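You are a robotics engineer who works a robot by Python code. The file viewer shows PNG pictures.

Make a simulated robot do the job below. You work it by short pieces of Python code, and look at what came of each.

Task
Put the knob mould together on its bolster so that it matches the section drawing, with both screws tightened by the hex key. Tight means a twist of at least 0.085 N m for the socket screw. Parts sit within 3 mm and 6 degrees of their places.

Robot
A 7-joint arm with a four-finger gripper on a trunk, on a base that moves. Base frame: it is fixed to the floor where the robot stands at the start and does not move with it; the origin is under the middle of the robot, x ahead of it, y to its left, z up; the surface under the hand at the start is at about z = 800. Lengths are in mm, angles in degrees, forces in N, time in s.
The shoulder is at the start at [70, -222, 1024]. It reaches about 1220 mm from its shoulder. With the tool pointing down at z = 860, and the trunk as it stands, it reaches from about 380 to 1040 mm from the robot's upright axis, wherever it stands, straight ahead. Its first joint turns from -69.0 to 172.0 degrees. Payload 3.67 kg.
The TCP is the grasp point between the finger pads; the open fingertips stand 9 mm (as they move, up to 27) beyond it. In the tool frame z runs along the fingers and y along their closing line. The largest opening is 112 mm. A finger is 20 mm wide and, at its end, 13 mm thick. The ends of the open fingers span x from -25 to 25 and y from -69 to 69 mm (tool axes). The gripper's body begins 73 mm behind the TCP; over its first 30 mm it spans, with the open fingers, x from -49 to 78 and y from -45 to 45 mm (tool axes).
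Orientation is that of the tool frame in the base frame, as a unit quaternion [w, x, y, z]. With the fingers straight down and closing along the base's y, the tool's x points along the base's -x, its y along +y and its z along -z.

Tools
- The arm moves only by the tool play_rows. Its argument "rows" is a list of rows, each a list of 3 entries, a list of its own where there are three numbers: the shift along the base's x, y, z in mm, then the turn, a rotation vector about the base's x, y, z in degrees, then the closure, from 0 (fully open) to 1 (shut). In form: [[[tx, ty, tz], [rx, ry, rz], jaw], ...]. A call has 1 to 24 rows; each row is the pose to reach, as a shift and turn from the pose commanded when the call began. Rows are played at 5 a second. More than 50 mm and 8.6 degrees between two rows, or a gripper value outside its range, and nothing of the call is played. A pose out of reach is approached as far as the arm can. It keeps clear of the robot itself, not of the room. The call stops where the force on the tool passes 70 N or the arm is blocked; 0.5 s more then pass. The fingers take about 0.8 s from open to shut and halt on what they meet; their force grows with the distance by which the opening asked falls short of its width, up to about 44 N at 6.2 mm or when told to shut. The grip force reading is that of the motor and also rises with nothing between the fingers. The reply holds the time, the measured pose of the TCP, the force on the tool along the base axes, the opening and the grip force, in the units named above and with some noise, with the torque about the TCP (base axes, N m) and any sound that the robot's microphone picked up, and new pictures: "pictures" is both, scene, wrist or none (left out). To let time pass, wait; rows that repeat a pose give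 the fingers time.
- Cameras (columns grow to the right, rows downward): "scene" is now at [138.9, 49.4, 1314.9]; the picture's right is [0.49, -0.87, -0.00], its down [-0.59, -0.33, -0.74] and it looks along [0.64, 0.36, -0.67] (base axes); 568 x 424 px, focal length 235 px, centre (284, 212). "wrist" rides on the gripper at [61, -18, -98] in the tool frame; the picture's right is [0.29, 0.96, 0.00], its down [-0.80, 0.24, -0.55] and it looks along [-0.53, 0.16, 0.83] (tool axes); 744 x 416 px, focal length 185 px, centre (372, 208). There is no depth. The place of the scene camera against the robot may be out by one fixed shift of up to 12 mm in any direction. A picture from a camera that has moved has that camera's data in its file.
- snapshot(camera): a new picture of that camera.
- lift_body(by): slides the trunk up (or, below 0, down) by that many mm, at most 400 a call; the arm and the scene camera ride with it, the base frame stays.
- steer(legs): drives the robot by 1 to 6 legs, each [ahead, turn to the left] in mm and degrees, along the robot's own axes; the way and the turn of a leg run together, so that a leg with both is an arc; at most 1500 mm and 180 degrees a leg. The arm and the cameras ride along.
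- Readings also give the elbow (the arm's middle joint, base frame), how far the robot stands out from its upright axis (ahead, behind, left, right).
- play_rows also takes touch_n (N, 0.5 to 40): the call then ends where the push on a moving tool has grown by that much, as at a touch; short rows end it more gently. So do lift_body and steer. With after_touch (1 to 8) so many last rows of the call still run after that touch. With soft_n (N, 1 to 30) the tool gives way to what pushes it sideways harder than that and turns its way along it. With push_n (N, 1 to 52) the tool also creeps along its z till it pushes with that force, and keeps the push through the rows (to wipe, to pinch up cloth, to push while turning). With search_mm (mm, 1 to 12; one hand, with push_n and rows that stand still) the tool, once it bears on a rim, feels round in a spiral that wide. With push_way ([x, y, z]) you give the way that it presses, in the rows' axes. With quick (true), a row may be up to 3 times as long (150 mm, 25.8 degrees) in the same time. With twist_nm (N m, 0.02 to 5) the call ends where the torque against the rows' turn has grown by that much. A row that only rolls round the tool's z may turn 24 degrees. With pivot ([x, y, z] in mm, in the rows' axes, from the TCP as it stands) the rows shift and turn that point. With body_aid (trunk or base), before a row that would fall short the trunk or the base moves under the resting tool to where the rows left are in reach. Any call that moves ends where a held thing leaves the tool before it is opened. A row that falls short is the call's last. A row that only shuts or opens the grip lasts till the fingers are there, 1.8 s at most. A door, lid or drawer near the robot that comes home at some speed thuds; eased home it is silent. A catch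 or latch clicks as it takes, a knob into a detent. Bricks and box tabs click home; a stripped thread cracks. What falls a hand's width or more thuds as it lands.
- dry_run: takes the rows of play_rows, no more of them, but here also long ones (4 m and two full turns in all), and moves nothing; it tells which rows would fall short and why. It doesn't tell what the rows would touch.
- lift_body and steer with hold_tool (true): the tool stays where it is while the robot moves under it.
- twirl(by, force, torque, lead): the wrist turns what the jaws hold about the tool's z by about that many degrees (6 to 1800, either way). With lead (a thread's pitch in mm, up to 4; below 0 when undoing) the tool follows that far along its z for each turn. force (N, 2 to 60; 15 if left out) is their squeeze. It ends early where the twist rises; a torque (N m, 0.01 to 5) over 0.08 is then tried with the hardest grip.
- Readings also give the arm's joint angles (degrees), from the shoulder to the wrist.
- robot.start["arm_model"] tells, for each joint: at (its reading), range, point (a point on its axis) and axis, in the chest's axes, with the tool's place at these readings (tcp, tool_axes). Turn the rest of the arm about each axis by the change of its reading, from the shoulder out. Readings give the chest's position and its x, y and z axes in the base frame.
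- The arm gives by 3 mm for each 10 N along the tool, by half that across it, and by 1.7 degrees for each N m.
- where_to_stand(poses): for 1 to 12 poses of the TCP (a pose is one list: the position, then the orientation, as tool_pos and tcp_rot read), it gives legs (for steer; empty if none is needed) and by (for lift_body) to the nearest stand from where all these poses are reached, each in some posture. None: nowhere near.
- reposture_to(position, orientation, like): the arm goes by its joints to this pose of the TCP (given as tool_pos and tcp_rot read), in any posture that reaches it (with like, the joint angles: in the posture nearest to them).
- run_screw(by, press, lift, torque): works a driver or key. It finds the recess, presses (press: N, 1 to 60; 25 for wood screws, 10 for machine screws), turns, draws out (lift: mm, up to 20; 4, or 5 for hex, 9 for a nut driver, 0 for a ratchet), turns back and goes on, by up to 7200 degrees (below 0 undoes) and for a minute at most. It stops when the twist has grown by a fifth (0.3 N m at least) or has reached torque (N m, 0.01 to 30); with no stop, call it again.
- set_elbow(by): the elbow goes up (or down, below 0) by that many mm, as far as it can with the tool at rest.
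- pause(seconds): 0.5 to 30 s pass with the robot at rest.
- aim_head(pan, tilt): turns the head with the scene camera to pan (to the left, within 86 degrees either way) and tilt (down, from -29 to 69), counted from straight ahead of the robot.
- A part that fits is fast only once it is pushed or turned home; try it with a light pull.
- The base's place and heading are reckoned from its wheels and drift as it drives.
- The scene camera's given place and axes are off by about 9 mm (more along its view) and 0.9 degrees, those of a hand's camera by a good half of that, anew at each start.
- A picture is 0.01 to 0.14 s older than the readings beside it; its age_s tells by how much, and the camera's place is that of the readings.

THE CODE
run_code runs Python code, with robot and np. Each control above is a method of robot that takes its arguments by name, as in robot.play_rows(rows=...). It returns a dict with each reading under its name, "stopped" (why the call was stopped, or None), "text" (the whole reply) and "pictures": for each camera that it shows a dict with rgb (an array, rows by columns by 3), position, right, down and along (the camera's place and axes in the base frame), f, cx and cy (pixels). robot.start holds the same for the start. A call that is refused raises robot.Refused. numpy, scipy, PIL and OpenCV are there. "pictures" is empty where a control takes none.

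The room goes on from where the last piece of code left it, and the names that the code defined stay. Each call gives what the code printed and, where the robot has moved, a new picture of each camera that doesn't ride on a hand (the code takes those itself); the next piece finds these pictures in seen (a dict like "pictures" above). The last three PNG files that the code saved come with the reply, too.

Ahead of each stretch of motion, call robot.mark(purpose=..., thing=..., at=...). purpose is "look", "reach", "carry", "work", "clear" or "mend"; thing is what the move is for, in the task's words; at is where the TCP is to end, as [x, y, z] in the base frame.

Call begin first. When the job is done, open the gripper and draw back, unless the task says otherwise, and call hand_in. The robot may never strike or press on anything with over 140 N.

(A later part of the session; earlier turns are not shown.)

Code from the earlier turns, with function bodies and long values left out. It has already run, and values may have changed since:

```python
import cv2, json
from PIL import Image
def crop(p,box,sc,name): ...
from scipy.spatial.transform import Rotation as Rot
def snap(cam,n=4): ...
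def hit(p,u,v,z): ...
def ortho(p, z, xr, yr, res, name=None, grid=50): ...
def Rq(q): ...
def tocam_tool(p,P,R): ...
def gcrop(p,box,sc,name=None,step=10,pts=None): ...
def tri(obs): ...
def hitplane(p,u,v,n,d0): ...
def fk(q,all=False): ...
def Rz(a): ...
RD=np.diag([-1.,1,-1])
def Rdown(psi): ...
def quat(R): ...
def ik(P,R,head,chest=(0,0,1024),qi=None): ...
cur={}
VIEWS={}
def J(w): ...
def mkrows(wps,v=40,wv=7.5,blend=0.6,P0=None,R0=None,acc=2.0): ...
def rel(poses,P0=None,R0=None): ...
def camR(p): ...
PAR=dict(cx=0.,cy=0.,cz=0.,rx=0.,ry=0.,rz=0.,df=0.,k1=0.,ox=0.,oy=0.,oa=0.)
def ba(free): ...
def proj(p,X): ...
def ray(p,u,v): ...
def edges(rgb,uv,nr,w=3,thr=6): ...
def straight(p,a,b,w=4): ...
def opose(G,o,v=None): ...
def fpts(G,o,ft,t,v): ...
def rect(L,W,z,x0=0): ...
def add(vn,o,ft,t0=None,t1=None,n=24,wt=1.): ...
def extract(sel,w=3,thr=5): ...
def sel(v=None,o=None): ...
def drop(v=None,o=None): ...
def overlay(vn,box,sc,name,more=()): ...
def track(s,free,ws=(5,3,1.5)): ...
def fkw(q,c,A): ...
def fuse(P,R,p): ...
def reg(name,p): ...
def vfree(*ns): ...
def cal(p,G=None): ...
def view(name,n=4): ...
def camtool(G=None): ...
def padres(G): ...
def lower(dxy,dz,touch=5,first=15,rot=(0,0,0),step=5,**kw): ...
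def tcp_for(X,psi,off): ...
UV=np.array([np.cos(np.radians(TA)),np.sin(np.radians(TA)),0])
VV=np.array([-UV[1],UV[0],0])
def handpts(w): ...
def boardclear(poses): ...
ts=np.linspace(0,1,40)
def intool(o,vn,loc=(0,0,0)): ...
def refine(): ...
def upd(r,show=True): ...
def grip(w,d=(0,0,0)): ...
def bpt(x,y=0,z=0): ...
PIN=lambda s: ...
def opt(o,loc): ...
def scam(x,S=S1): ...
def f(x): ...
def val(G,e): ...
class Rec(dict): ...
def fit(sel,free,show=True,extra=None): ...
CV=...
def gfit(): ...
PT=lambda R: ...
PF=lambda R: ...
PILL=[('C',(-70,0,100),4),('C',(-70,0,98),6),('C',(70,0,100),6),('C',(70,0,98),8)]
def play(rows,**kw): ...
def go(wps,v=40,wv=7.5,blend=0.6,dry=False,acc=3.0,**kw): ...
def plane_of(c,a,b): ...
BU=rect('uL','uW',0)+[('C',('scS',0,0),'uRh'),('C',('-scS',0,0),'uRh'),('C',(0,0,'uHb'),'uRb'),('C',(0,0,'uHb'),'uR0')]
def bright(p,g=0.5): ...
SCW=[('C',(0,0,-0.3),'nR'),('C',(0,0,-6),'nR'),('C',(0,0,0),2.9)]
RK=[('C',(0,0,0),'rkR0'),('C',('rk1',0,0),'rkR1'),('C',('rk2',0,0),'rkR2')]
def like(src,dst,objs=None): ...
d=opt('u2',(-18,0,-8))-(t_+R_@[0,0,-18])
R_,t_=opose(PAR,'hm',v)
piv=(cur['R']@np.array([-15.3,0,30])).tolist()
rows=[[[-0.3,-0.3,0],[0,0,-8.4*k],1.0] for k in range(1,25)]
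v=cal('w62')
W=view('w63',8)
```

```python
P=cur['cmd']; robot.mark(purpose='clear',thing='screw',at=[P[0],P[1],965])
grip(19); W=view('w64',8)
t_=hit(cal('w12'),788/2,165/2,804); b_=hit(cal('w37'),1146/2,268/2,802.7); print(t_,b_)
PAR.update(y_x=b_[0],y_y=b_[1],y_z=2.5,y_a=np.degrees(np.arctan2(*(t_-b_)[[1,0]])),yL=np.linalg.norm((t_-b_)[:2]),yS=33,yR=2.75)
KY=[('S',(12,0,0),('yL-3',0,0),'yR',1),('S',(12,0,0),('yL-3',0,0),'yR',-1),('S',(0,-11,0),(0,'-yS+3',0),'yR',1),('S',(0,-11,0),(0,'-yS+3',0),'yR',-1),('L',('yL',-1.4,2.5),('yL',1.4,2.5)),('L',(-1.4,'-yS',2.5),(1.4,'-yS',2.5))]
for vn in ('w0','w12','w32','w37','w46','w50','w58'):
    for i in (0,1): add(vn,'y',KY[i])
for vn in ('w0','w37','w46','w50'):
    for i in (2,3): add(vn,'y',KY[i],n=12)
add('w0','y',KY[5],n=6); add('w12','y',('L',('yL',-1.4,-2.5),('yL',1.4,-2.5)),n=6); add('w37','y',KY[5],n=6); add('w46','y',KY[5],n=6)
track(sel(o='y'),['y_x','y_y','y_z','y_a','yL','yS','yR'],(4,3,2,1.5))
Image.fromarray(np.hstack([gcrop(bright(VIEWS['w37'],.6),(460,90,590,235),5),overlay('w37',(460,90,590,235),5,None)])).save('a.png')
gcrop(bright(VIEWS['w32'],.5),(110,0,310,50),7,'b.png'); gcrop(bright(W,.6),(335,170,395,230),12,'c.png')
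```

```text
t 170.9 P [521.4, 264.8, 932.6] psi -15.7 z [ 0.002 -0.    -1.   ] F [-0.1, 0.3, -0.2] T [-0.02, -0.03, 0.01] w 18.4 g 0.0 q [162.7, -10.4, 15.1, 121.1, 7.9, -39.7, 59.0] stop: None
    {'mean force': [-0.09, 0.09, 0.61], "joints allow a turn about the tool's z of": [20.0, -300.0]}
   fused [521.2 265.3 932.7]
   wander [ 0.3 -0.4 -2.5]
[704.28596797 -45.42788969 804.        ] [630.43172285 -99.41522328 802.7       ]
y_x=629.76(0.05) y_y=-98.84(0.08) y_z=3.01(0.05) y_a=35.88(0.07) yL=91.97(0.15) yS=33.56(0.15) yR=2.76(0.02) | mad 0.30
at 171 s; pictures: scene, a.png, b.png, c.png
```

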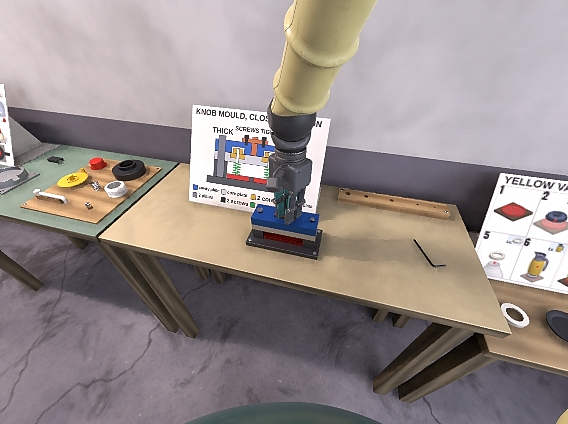

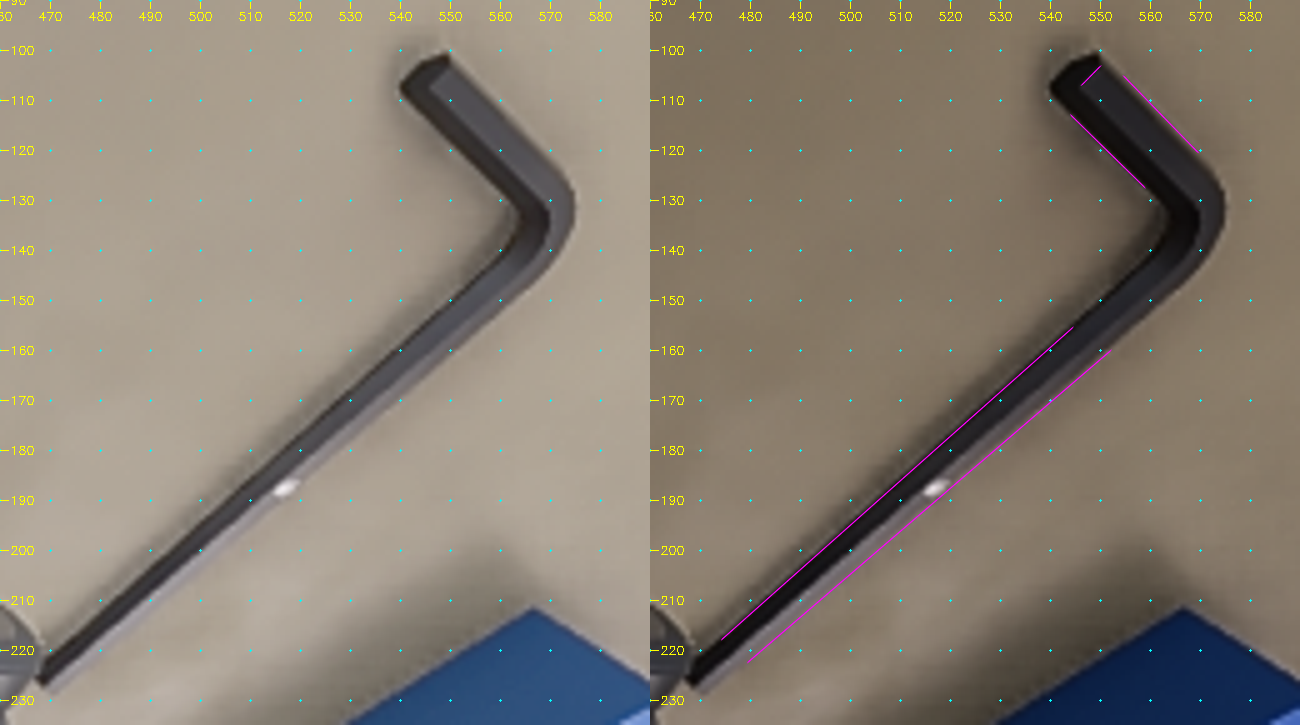

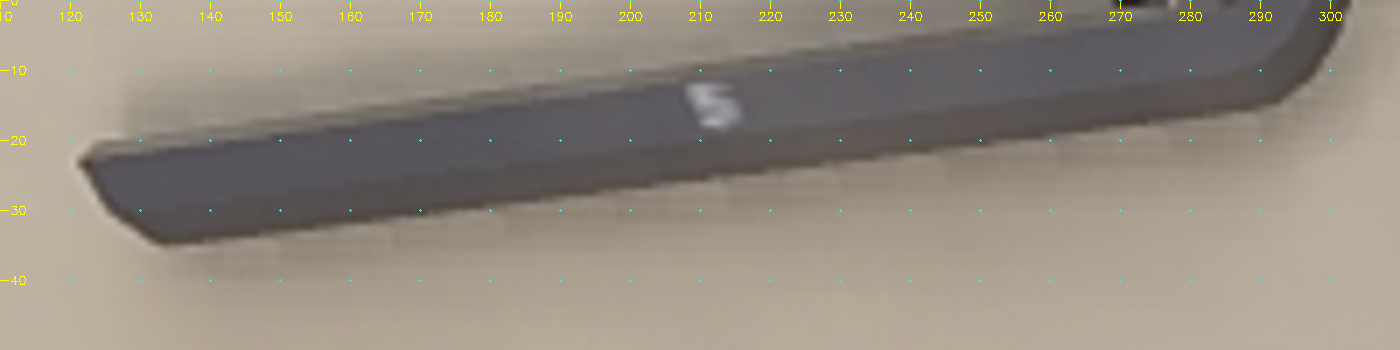

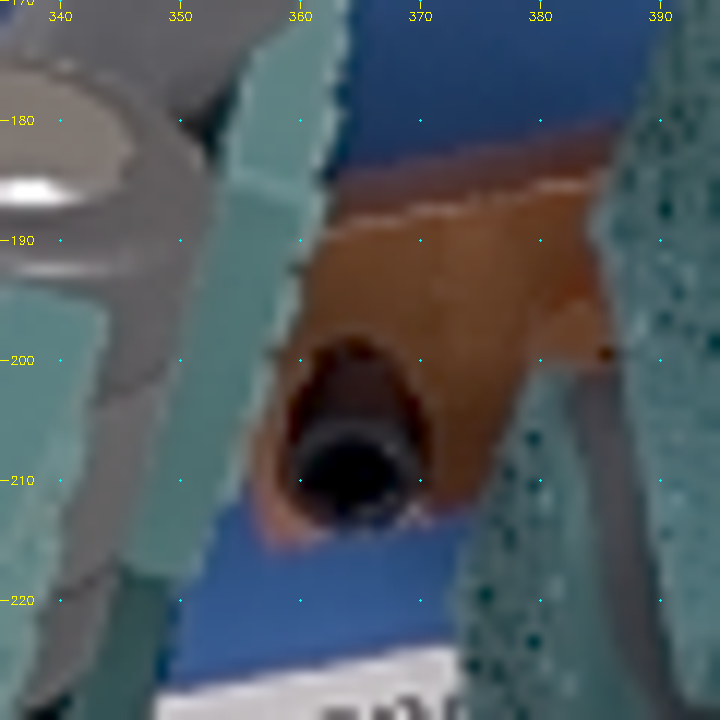

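```python
cur['cmd']=cur['P']+[0,0,1.0]
def line2(a,b):
    (n1,d1),(n2,d2)=a,b; X=np.linalg.solve([n1,n2,VV],[d1,d2,-100]); return X@UV,X[2]
print('wainscot top',line2(plane_of(cal('w18'),(366/2,0),(468/2,562/2)),plane_of(cal('w0'),(520/2,492/2),(858/2,501/2))))
print('wainscot top back',line2(plane_of(cal('w18'),(350/2,0),(461/2,562/2)),plane_of(cal('w24'),(48/2,0),(370/2,655/2))))
print('wainscot top front',line2(plane_of(cal('w18'),(366/2,0),(468/2,562/2)),plane_of(cal('w24'),(68/2,0),(380/2,643/2))))
def Ry(a): return Rot.from_euler('y',a,degrees=True).as_matrix()
BETA=32
Rk0=Rz(PAR['y_a']); Pk0=opt('y',(0,0,0)); Pk0[2]=PAR['tz']+2.5
Rp=Rk0@Ry(-BETA)@RD; print(Rp.round(2))
CORNER=np.array([24.5,0,26.5])
Pp=Pk0+Rk0@[24,0,-2.5]-Rp@CORNER
RkT=Rp.T@Rk0; PkT=Rp.T@(Pk0-Pp); print('key in tool',PkT,PkT+RkT@[92,0,0])
def tool_for_key(tip,Rk): R=Rk@RkT.T; return tip-R@(PkT+RkT@[92,0,0]),R
HOLE=opt('rk',(0,0,0)); print(HOLE)
Rk1=Rz(101)@Ry(90-15); ax=Rk1[:,0]; mid=HOLE-[0,0,9]
Ph,Rh=tool_for_key(mid-ax*22,Rk1); Pi,_=tool_for_key(mid+ax*9,Rk1)
P=cur['cmd']
wp=[((P[0],P[1],975),None,None),(Pp+[0,0,90],Rp,J(22)),(Pp,Rp,None),(Pp+[0,0,100],None,None),(Ph+[0,0,40],Rh,None),(Pi,Rh,None)]
go(wp,dry=True); ps=mkrows(wp); print(boardclear(ps),max(((handpts(10)@R.T+P_)@UV).max() for P_,R,j in ps))
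print(ik(Pp,Rp,31.7,qi=np.array(cur['r']['joint angles'])),ik(Pi,Rh,31.7,qi=np.array([136,45,30,100,-60,-65,-37])))
```

```text
wainscot top (np.float64(878.9297918017579), np.float64(954.3265491412404))
wainscot top back (np.float64(884.2836352877229), np.float64(949.6888809800657))
wainscot top front (np.float64(881.9362232985649), np.float64(950.2178977831035))
[[-0.69 -0.59  0.43]
 [-0.5   0.81  0.31]
 [-0.53  0.   -0.85]]
key in tool [4.35283561e+01 2.71754692e-14 1.16618174e+01] [-3.44920687e+01  2.76797745e-14  6.04143897e+01]
[826.5255754   45.21454978 823.86496474]
33 every row is in reach
39.1 867.7427525210264
(array([154.,   3., -33., 144., -61.,  32.,  32.]), np.float64(0.0)) (array([133.,  22.,  21.,  97., -68., -85., -28.]), np.float64(0.0))
at 171 s; pictures: scene
```

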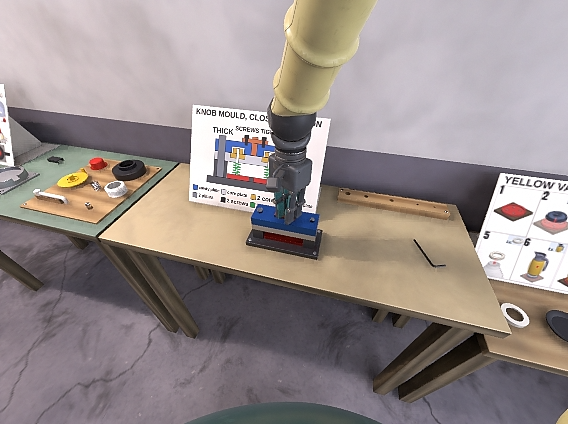

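```python
BETA=25
Rp=Rk0@Ry(-BETA)@RD; Pp=Pk0+Rk0@[24,0,-2.5]-Rp@CORNER
RkT=Rp.T@Rk0; PkT=Rp.T@(Pk0-Pp)
Rk1=Rz(103)@Ry(90-18); ax=Rk1[:,0]
Ph,Rh=tool_for_key(mid-ax*22,Rk1); Pi,_=tool_for_key(mid+ax*9,Rk1); wr=Pi-Rh[:,2]*222; print('wrist',wr@UV,wr@VV,wr[2])
wp=[((P[0],P[1],978),None,None),(Pp+[0,0,95],Rp,J(22)),(Pp+[0,0,8],Rp,None)]
full=wp+[(Pp,Rp,None),(Pp+[0,0,100],None,None),(Ph+[0,0,40],Rh,None),(Pi,Rh,None)]
go(full,dry=True); print(boardclear(mkrows(full)))
print([round(float((handpts(20)@R.T+P_)[:,2].min())) for P_,R,j in mkrows(wp,acc=3) if P_@VV>0])
robot.mark(purpose='reach',thing='hex key',at=Pp.tolist())
go(wp)
W=view('w65',6); v=cal('w65'); print('elbow',cur['r']['elbow'])
crop(W,(0,0,744,416),2,'a.png'); gcrop(bright(W,.7),(300,100,440,260),6,'b.png',pts=[proj(v,fpts(PAR,'y',f,ts,v)) for f in KY])
```

```text
wrist 815.9608378927397 23.724312450454345 1021.7631835053469
33 every row is in reach
35.8
[912, 931, 948, 942, 936, 930]
t 175.7 P [656.2, -77.8, 842.9] psi 36.0 z [ 0.344  0.243 -0.907] F [-0.2, -0.3, 0.7] T [-0.01, 0.0, 0.02] w 21.5 g 0.1 q [149.3, 96.4, 36.5, 140.8, -106.4, -79.8, 43.5] stop: None
    {"joints allow a turn about the tool's z of": [130.0, -210.0]}
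   fused [657.4 -77.4 843.5]
   wander [-0.7  1.   1. ]
   err [-0.72  0.97  1.01] [-0.26 -0.13 -0.02]
elbow [452.2, -591.7, 981.1]
at 176 s; pictures: scene, a.png, b.png
```

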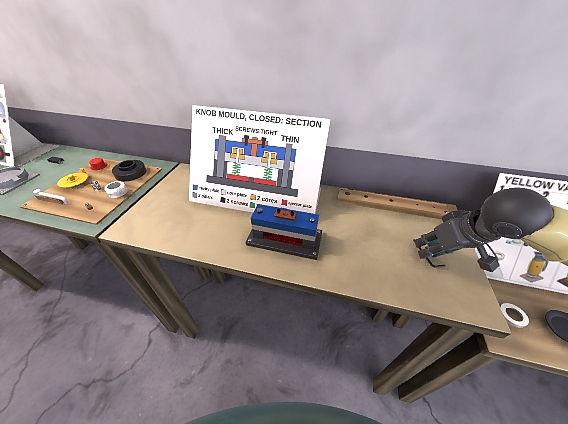

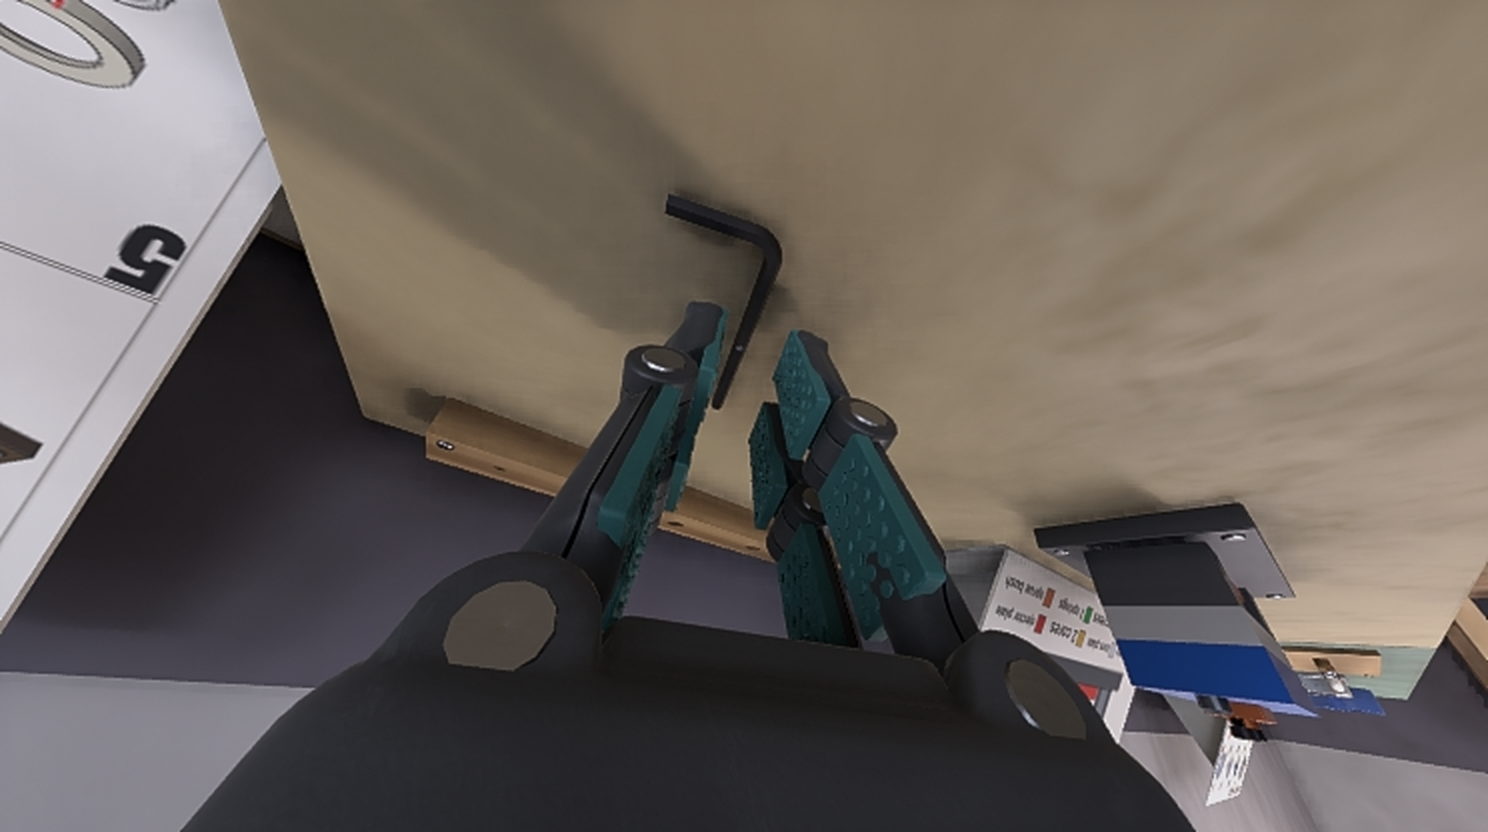

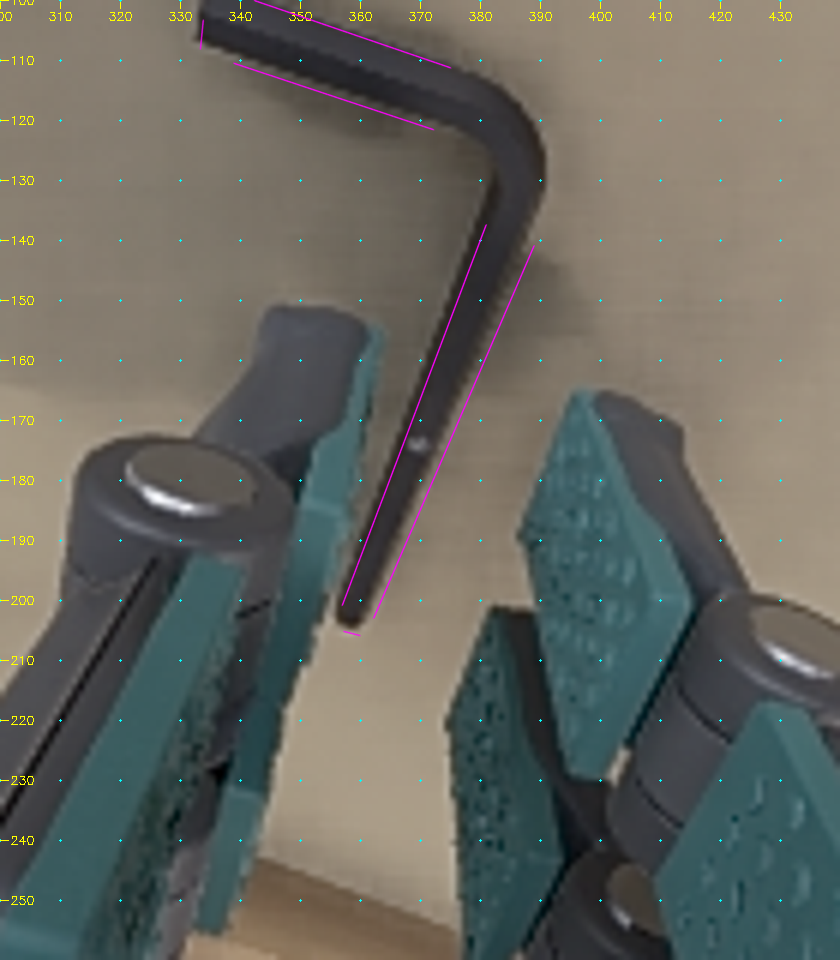

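```python
PAR['y_z']=2.5
for i in range(6): add('w65','y',KY[i],n=20 if i<4 else 6)
track(sel('w65'),vfree('w65')+['yL','yS'],(3,1.5)); e=intool('y','w65',(26,0,0)); print(e)
d=cur['R']@np.array([0,e[1],0])+0.5*cur['wander']
r=lower(d[:2],-12,3,first=4,step=2)
W=view('w66',4); like('w65','w66'); track(sel('w66'),vfree('w66'),(3,1.5)); v=cal('w66'); print('corner z',(v['P']+v['R']@CORNER)[2]-PAR['tz'],intool('y','w66',(26,0,0)))
```

```text
vw65_x=-0.63(0.21) vw65_y=0.62(0.24) vw65_z=0.36(0.49) yL=91.98(0.64) yS=33.23(0.22) | mad 0.13
[25.43 -1.88 33.67]
t 177.4 P [656.2, -78.8, 835.7] psi 36.0 z [ 0.344  0.243 -0.907] F [-0.3, 1.2, 1.7] T [0.07, 0.06, -0.02] w 21.5 g 0.0 q [148.7, 96.9, 36.0, 141.0, -107.4, -79.3, 43.4] stop: stopped in row 6: the force on the tool changed by as much as was asked; the commanded pose now lies on the row's line, as far along as the tool got
    {"joints allow a turn about the tool's z of": [130.0, -210.0]}
   fused [656.1 -77.8 835.4]
   wander [-2.7  1.5  0. ]
vw66_x=-0.69(0.14) vw66_y=0.24(0.13) vw66_z=0.28(0.25) | mad 0.15
corner z 1.1455282636597985 [20.51 -2.04 26.87]
at 177 s; pictures: scene
```

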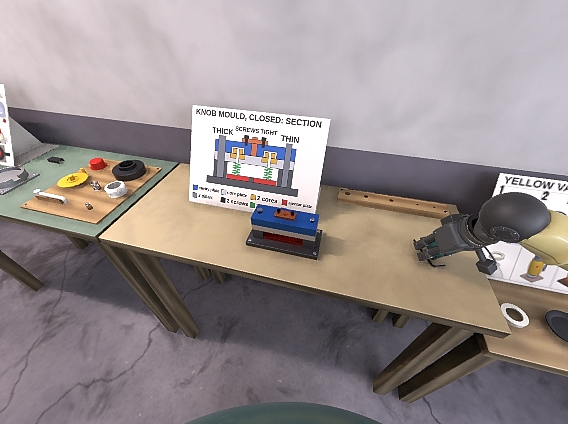

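```python
r=grip(0,(0,0,-0.6))
W=view('w67',4); like('w65','w67'); 
PAR.update(hy_x=0,hy_y=0,hy_z=0,hy_a=0,hy_p=0,hy_q=0); drop('w67')
gcrop(bright(W,.7),(310,90,430,220),7,'b.png')
```

```text
t 178.1 P [655.7, -78.8, 837.3] psi 36.0 z [ 0.344  0.245 -0.907] F [0.7, 1.1, 5.6] T [0.0, 0.05, 0.0] w 0.0 g 36.6 q [148.9, 97.1, 36.3, 141.0, -107.0, -79.7, 43.2] stop: None
    {"joints allow a turn about the tool's z of": [130.0, -210.0]}
   fused [655.8 -78.5 837.3]
   wander [-2.8  0.7  2.5]
at 178 s; pictures: scene, b.png
```

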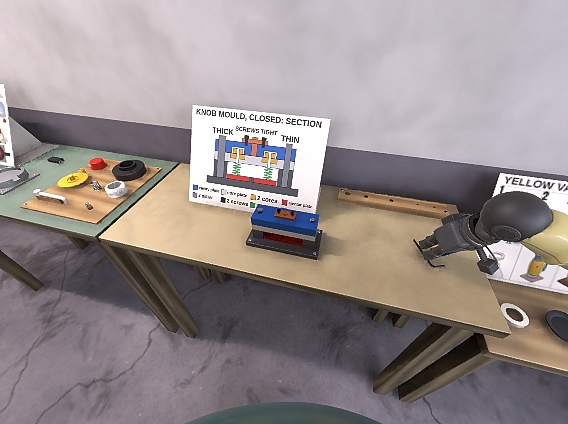

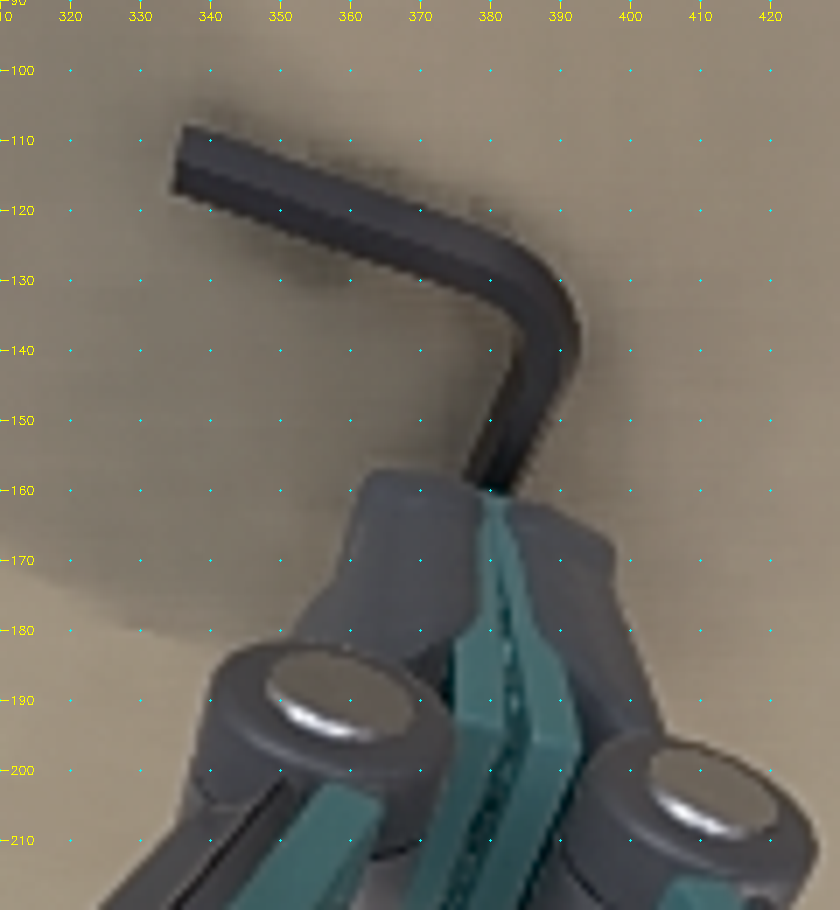

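```python
Wt=camtool()
def side(vn,x0,yr,zr,res=0.07):
    y,z=np.meshgrid(np.arange(*yr,res),np.arange(*zr,res)); uv=proj(Wt,np.stack([x0+0*y,y,z],-1)).astype(np.float32)
    im=cv2.remap(bright(VIEWS[vn],.7),uv[...,0]-.5,uv[...,1]-.5,cv2.INTER_CUBIC)
    for a in range(int(np.ceil(zr[0]/5)*5),zr[1],5): r=int((a-zr[0])/res); cv2.line(im,(0,r),(im.shape[1],r),(255,255,0),1); cv2.putText(im,str(a),(2,r-2),0,.5,(255,255,0),1)
    for a in range(int(np.ceil(yr[0]/5)*5),yr[1],5): c=int((a-yr[0])/res); cv2.line(im,(c,0),(c,im.shape[0]),(0,255,255),1); cv2.putText(im,str(a),(c+2,14),0,.5,(255,255,0),1)
    return im
Image.fromarray(np.hstack([side('w67',24.8,(-20,20),(-25,35)),side('w1',24.8,(-76,-50),(-43,17)),side('w29',24.8,(33,60),(-32,28))])).save('a.png')
PAR.update(y2_x=PAR['y_x'],y2_y=PAR['y_y'],y2_z=2.5,y2_a=PAR['y_a'])
for k in 'xyz': PAR['vw67_'+k]=PAR['vw66_'+k]
for i in (2,3,5): add('w67','y2',KY[i],n=12)
for i in (0,1): add('w67','y2',KY[i],0,.1,n=8)
track(sel('w67'),['y2_x','y2_y','y2_a'],(3,1.5)); print(intool('y2','w67',(22,0,2.5)))
gcrop(bright(VIEWS['w29'],.7),(280,125,340,185),12,'b.png'); gcrop(bright(VIEWS['w42'],.7),(405,168,475,238),12,'c.png')
```

```text
y2_x=628.52(0.12) y2_y=-96.85(0.13) y2_a=33.68(0.39) | mad 0.15
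[23.14 -0.15 24.97]
at 178 s; pictures: a.png, b.png, c.png
```

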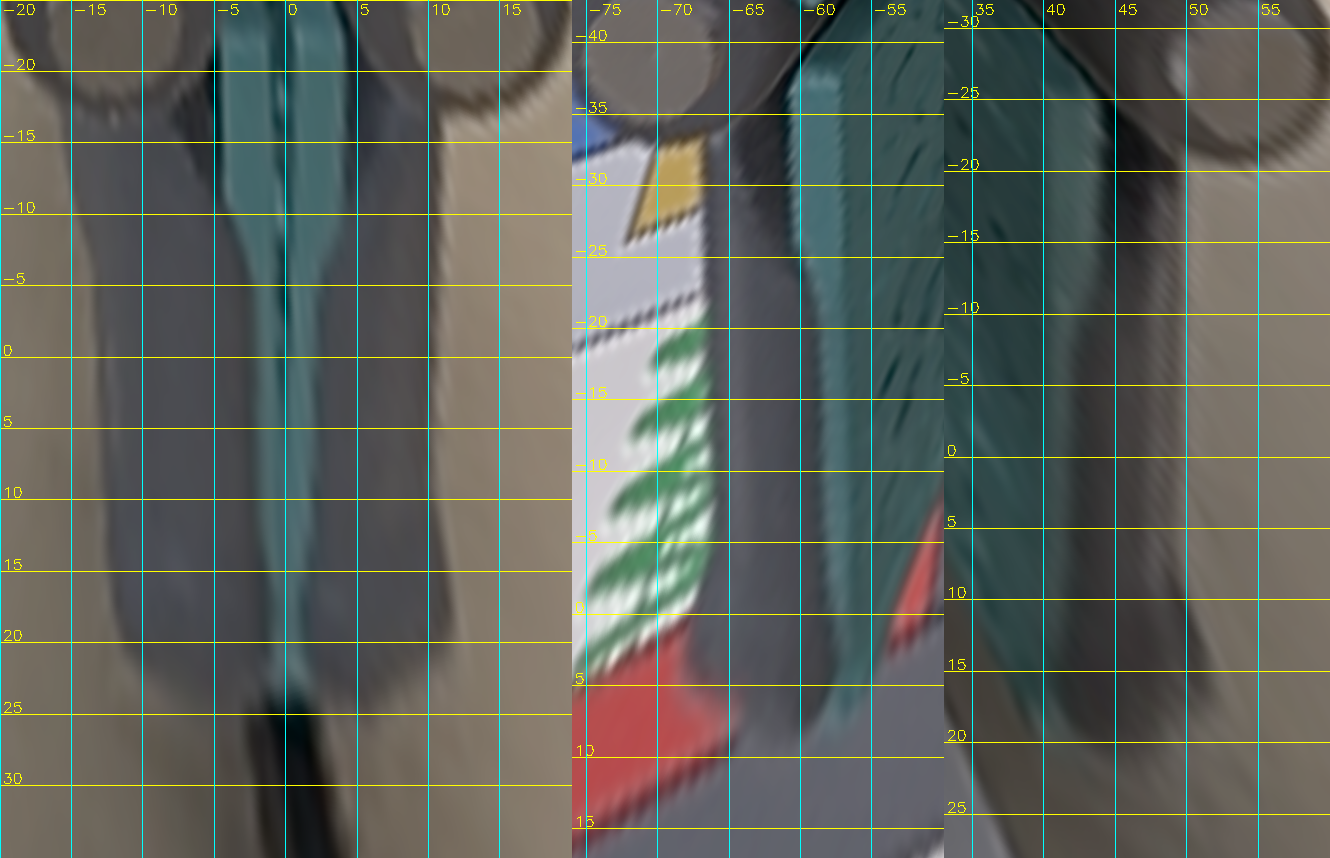

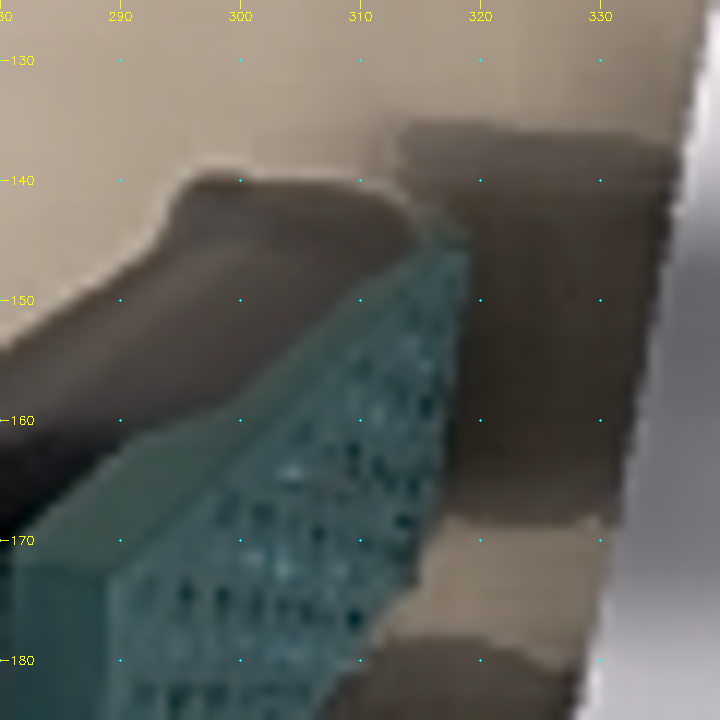

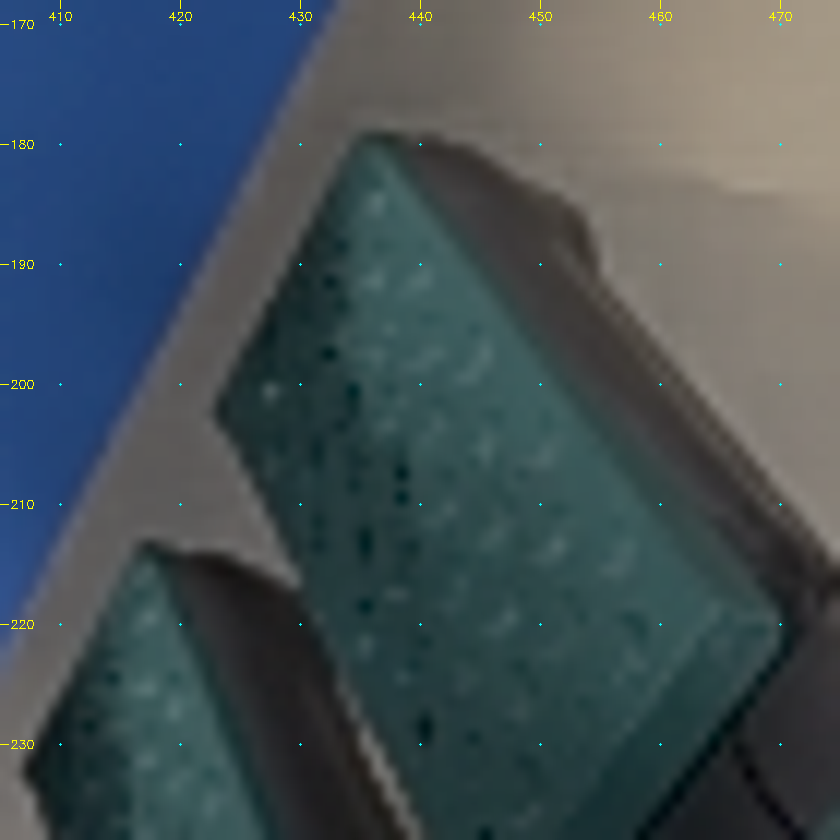

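```python
cur['cmd']=cur['P']+[0.8,0,-2.0]
Rk0=Rz(PAR['y2_a']); Pk0=opt('y2',(0,0,0)); Rp=Rk0@RD; Pp=Pk0+Rk0@[37,0,-2.5]+[0,0,27]
RkT=Rp.T@Rk0; PkT=Rp.T@(Pk0-Pp); print(PkT)
HOLE=opt('rk',(80,0,0)); mid=HOLE-[0,0,9]
P=cur['cmd']
wp=[(P+[0,0,10],None,J(18)),(Pp+[0,0,16],Rp,J(18)),(Pp+[0,0,8],Rp,None)]
for az in (-76,-86,-100):
    Rk1=Rz(az)@Ry(90-19); ax=Rk1[:,0]
    Ph,Rh=tool_for_key(mid-ax*22,Rk1); Pi,_=tool_for_key(mid+ax*9,Rk1); wr=Pi-Rh[:,2]*222; print(az,'wrist',wr@UV,wr@VV,wr[2])
    full=wp+[(Pp+[0,0,100],None,None),(Ph+[0,0,50],Rh,None),(Pi,Rh,None)]
    go(full,dry=True); ps=mkrows(full); print(boardclear(ps),max(((handpts(10)@R.T+P_)@UV).max() for P_,R,j in ps),(handpts(6)@Rh.T+Pi)[:,2].min())
    q,e_=ik(Pi,Rh,31.7,qi=np.array([140,30,0,100,30,-70,100])); print(q,e_,Rz(31.7)@fk(q,True)[2][3]+[0,0,1024])
```

```text
[ 3.70000000e+01 -8.40261526e-15  2.45000000e+01]
-76 wrist 813.6335526626923 -292.1901358806172 938.6113692952665
28 every row is in reach
117.4 873.0558724160421 833.9069344454516
[135.  55.  14. 101.  31. -47.  56.] 0.0 [ 601.99720395 -383.07196042 1215.08840373]
-86 wrist 775.7539103984086 -288.9693427419109 938.6113692952665
29 every row is in reach
114.5 849.4801085855298 833.9069344454516
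[138.  60.  16. 107.  31. -34.  58.] 0.0 [ 584.89940717 -422.3202655  1200.33273147]
-100 wrist 724.8808452409246 -273.5517100854398 938.6113692952665
31 every row is in reach
111.6 842.3915666437757 833.9069344454516
[134.  71.  27. 115.  24. -13.  65.] 0.0 [ 563.70308207 -483.57149638 1129.21627102]
at 178 s; pictures: scene
```

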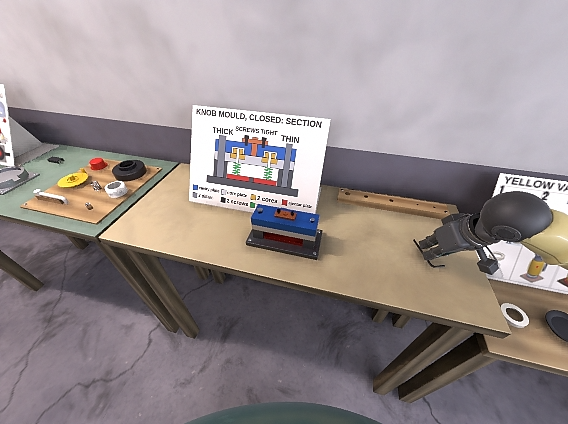

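```python
robot.mark(purpose='mend',thing='hex key',at=Pp.tolist())
wp=[(P+[0,0,10],None,None),(Pp+[0,0,14],Rp,J(17)),(Pp+[0,0,6],Rp,None)]
print([round(float((handpts(10)@R.T+P_)[:,2].min())) for P_,R,j in mkrows(wp,v=12,acc=2,P0=P)])
go(wp,v=12,acc=2)
W=view('w68',4)
for i in range(6): add('w68','y2',KY[i],n=20 if i<4 else 6)
track(sel('w68'),['y2_x','y2_y','y2_a'],(3,1.5)); e=intool('y2','w68',(37,0,0)); print(e,intool('y2','w68',(12,0,0)),intool('y2','w68',(62,0,0)))
overlay('w68',(310,90,430,250),6,'b.png')
```

```text
[803, 810, 811, 812, 813, 809, 806]
t 179.8 P [659.6, -77.6, 833.1] psi 33.7 z [-0.001  0.004 -1.   ] F [0.4, 0.3, 0.3] T [-0.03, 0.0, -0.01] w 15.4 g 0.0 q [145.6, 79.3, 34.0, 130.1, -83.8, -83.5, 43.6] stop: None
    {"joints allow a turn about the tool's z of": [130.0, -210.0]}
   fused [659.7 -77.4 833.5]
   wander [ 0.4 -1.1  0.3]
   err [ 0.39 -1.1   0.33] [0.22 0.   0.08]
y2_x=628.81(0.06) y2_y=-97.46(0.12) y2_a=34.45(0.13) | mad 0.13
[-0.11  0.86 30.84] [24.88  0.56 30.78] [-25.11   1.16  30.89]
at 180 s; pictures: scene, b.png
```

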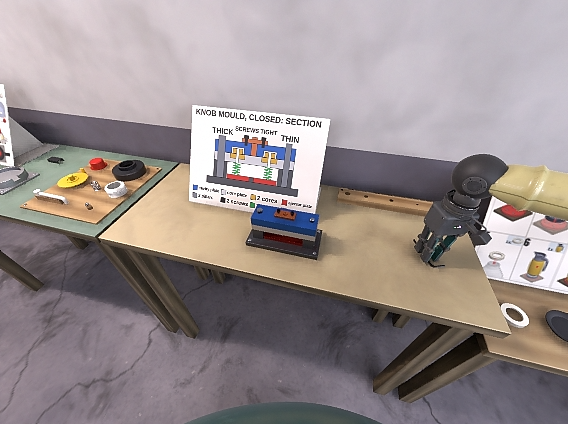

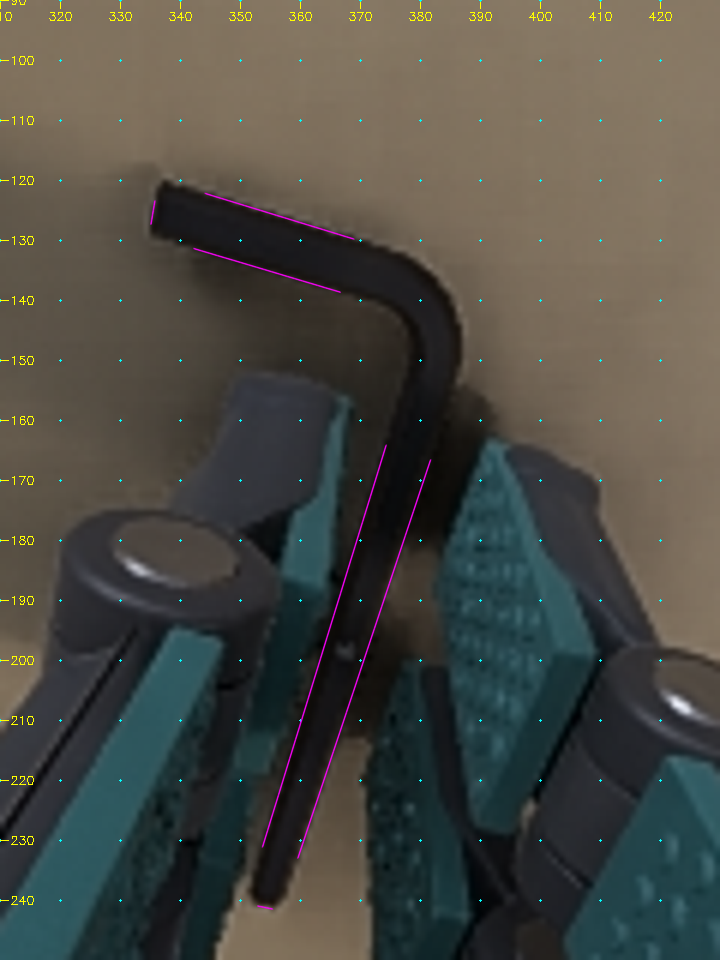

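```python
j=cur['jaw']
r=play([[[-0.2,0.3,z],[-0.1,0,0.6],j] for z in (-3,-6,-9,-11.5,-12,-12)])
W=view('w69',4); like('w68','w69'); track(sel('w69'),vfree('w69'),(3,1.5)); print(intool('y2','w69',(37,0,0)))
assert cur['F'][2]>8
r=grip(0)
W=view('w70',4); gcrop(bright(W,.7),(310,90,430,250),6,'b.png')
```

```text
t 181.1 P [658.1, -77.1, 825.6] psi 34.4 z [ 0.001  0.003 -1.   ] F [2.4, 0.3, 15.1] T [-0.13, 0.05, 0.0] w 15.9 g 0.6 q [145.1, 79.1, 33.6, 130.2, -84.4, -82.9, 43.3] stop: None
    {"joints allow a turn about the tool's z of": [130.0, -210.0]}
   fused [658.6 -76.9 826.5]
   wander [-0.5 -0.9  5.3]
vw69_x=0.34(0.08) vw69_y=-0.28(0.08) vw69_z=0.26(0.26) | mad 0.09
[-0.61  0.36 24.06]
t 181.9 P [658.7, -76.6, 825.9] psi 34.4 z [-0.001  0.002 -1.   ] F [-0.7, 0.0, 10.9] T [-0.01, 0.1, -0.04] w 6.5 g 42.7 q [144.9, 78.9, 33.5, 130.2, -84.4, -82.7, 43.3] stop: None
    {'mean force': [-0.06, -0.89, 12.49], "joints allow a turn about the tool's z of": [130.0, -210.0]}
   fused [659.  -76.5 826.4]
   wander [-0.1 -0.4  5. ]
at 182 s; pictures: scene, b.png
```

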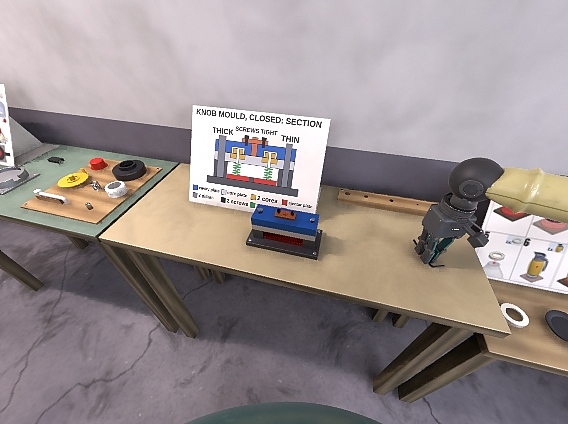

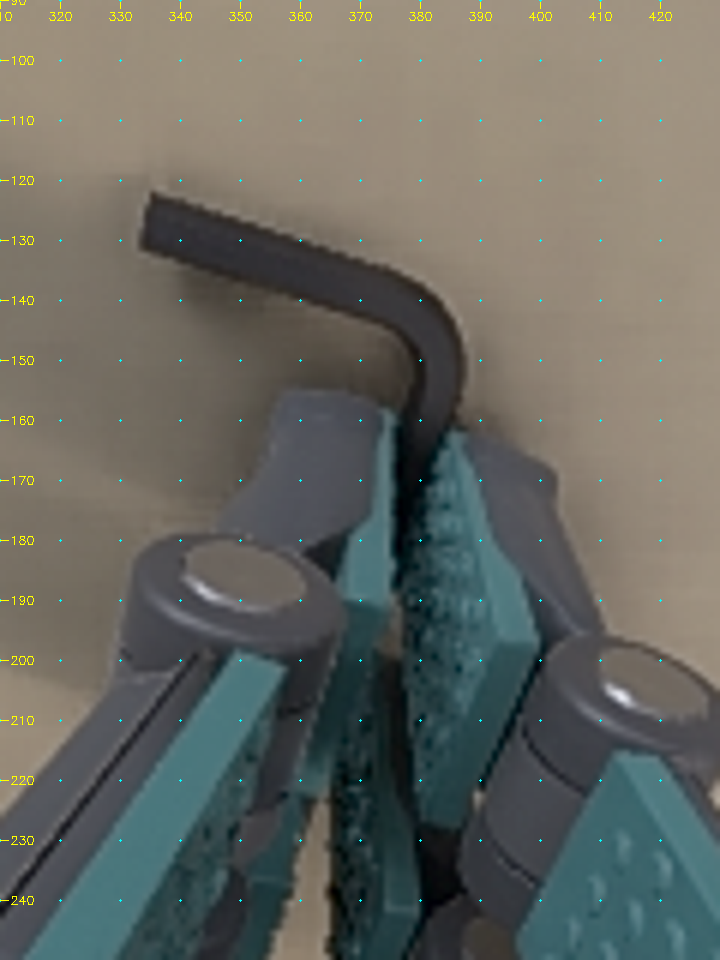

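```python
robot.mark(purpose='carry',thing='hex key',at=Pi.tolist())
r=play([[[0,0,z],[0,0,0],1.0] for z in (3,8,16,23,26)])
W=view('w71',4); gcrop(bright(W,.7),(310,90,430,250),6,'b.png')
```

```text
t 183.4 P [658.8, -76.4, 847.5] psi 34.4 z [ 0.001 -0.002 -1.   ] F [0.0, 0.3, 0.5] T [-0.01, 0.02, -0.02] w 6.5 g 43.2 q [146.9, 78.7, 34.3, 129.9, -82.4, -84.6, 43.1] stop: None
    {"joints allow a turn about the tool's z of": [130.0, -210.0]}
   fused [659.2 -75.6 847.3]
   wander [ 0.1  0.6 -0.4]
at 183 s; pictures: scene, b.png
```

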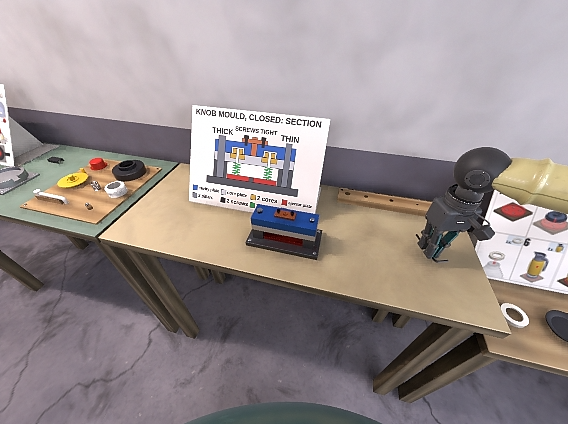

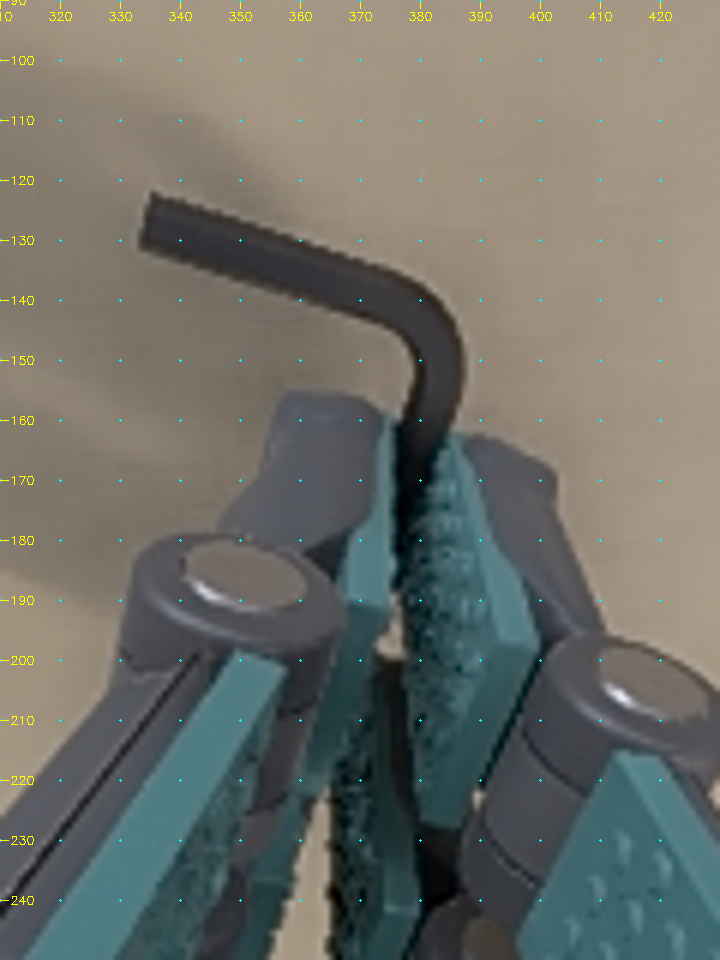

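```python
PAR.update(hy_x=-36.4,hy_y=0,hy_z=-24,hy_a=0)
for i in (2,3,5): add('w71','hy',KY[i],n=12)
track(sel('w71'),['hy_x'],(3,1.5))
PkT=np.array([-PAR['hy_x'],0,24.]); RkT=RD.copy()
def otherclear(poses):
    m=1e9
    for P,R,j in poses:
        X=np.r_[handpts(112*(1-j)),[[0,0,-270],[45,0,-240],[-45,0,-240],[0,45,-240],[0,-45,-240]]]@R.T+P; u,v_,h=X@UV,X@VV,X[:,2]-800
        m=min(m,np.maximum((716+0.572*h-u)*.868,v_+391).min())
    return round(m,1)
Rk1=Rz(-84)@Ry(90-19); ax=Rk1[:,0]
Ph,Rh=tool_for_key(mid-ax*22,Rk1); Pi,_=tool_for_key(mid+ax*9,Rk1); P=cur['cmd']
wp=[(P+[0,0,45],None,None),(Ph-ax*35,Rh,None),(Ph,Rh,None)]
ps=mkrows(wp,acc=3); print(boardclear(ps),otherclear(ps),[round(float((np.r_[handpts(6),[[-56,0,24]]]@R.T+P_)[:,2].min())) for P_,R,j in ps],max(((handpts(10)@R.T+P_)@UV).max() for P_,R,j in ps)); go(wp,dry=True)
robot.mark(purpose='carry',thing='hex key',at=Pi.tolist())
go(wp,wv=7)
W=view('w72',4); v=cal('w72'); print('elbow',cur['r']['elbow'])
PAR.update(rkW=48.)
RE=[('L',(-160,'rkW/2',0),(165,'rkW/2',0)),('L',(-160,'-rkW/2',0),(165,'-rkW/2',0))]
crop(W,(0,0,744,416),2,'a.png'); gcrop(bright(W,.7),(280,100,460,330),5,'b.png',pts=[proj(v,fpts(PAR,o,f,ts,v)) for o,F in (('rk',RK+RE),('hy',KY)) for f in F])
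```

```text
hy_x=-36.30(0.06) | mad 0.15
106.4 62.5 [827, 846, 865, 866, 866, 866, 866, 865, 864, 863, 863, 862, 862, 862, 862, 862, 863, 864, 865, 867, 858, 841, 835] 855.6245533583113
23 every row is in reach
t 188.5 P [808.0, 124.3, 893.6] psi -83.5 z [-0.099  0.94  -0.326] F [-0.4, 0.6, 0.6] T [0.0, 0.01, 0.0] w 6.5 g 43.6 q [122.7, 71.2, 43.5, 106.4, -2.8, -32.4, 87.4] stop: None
    {"joints allow a turn about the tool's z of": [140.0, -290.0]}
   fused [807.6 123.9 893.5]
   wander [ 0.7 -1.5 -2.6]
   err [ 0.72 -1.51 -2.63] [ 0.02 -0.11  0.03]
elbow [579.6, -469.5, 1103.4]
at 189 s; pictures: scene, a.png, b.png
```

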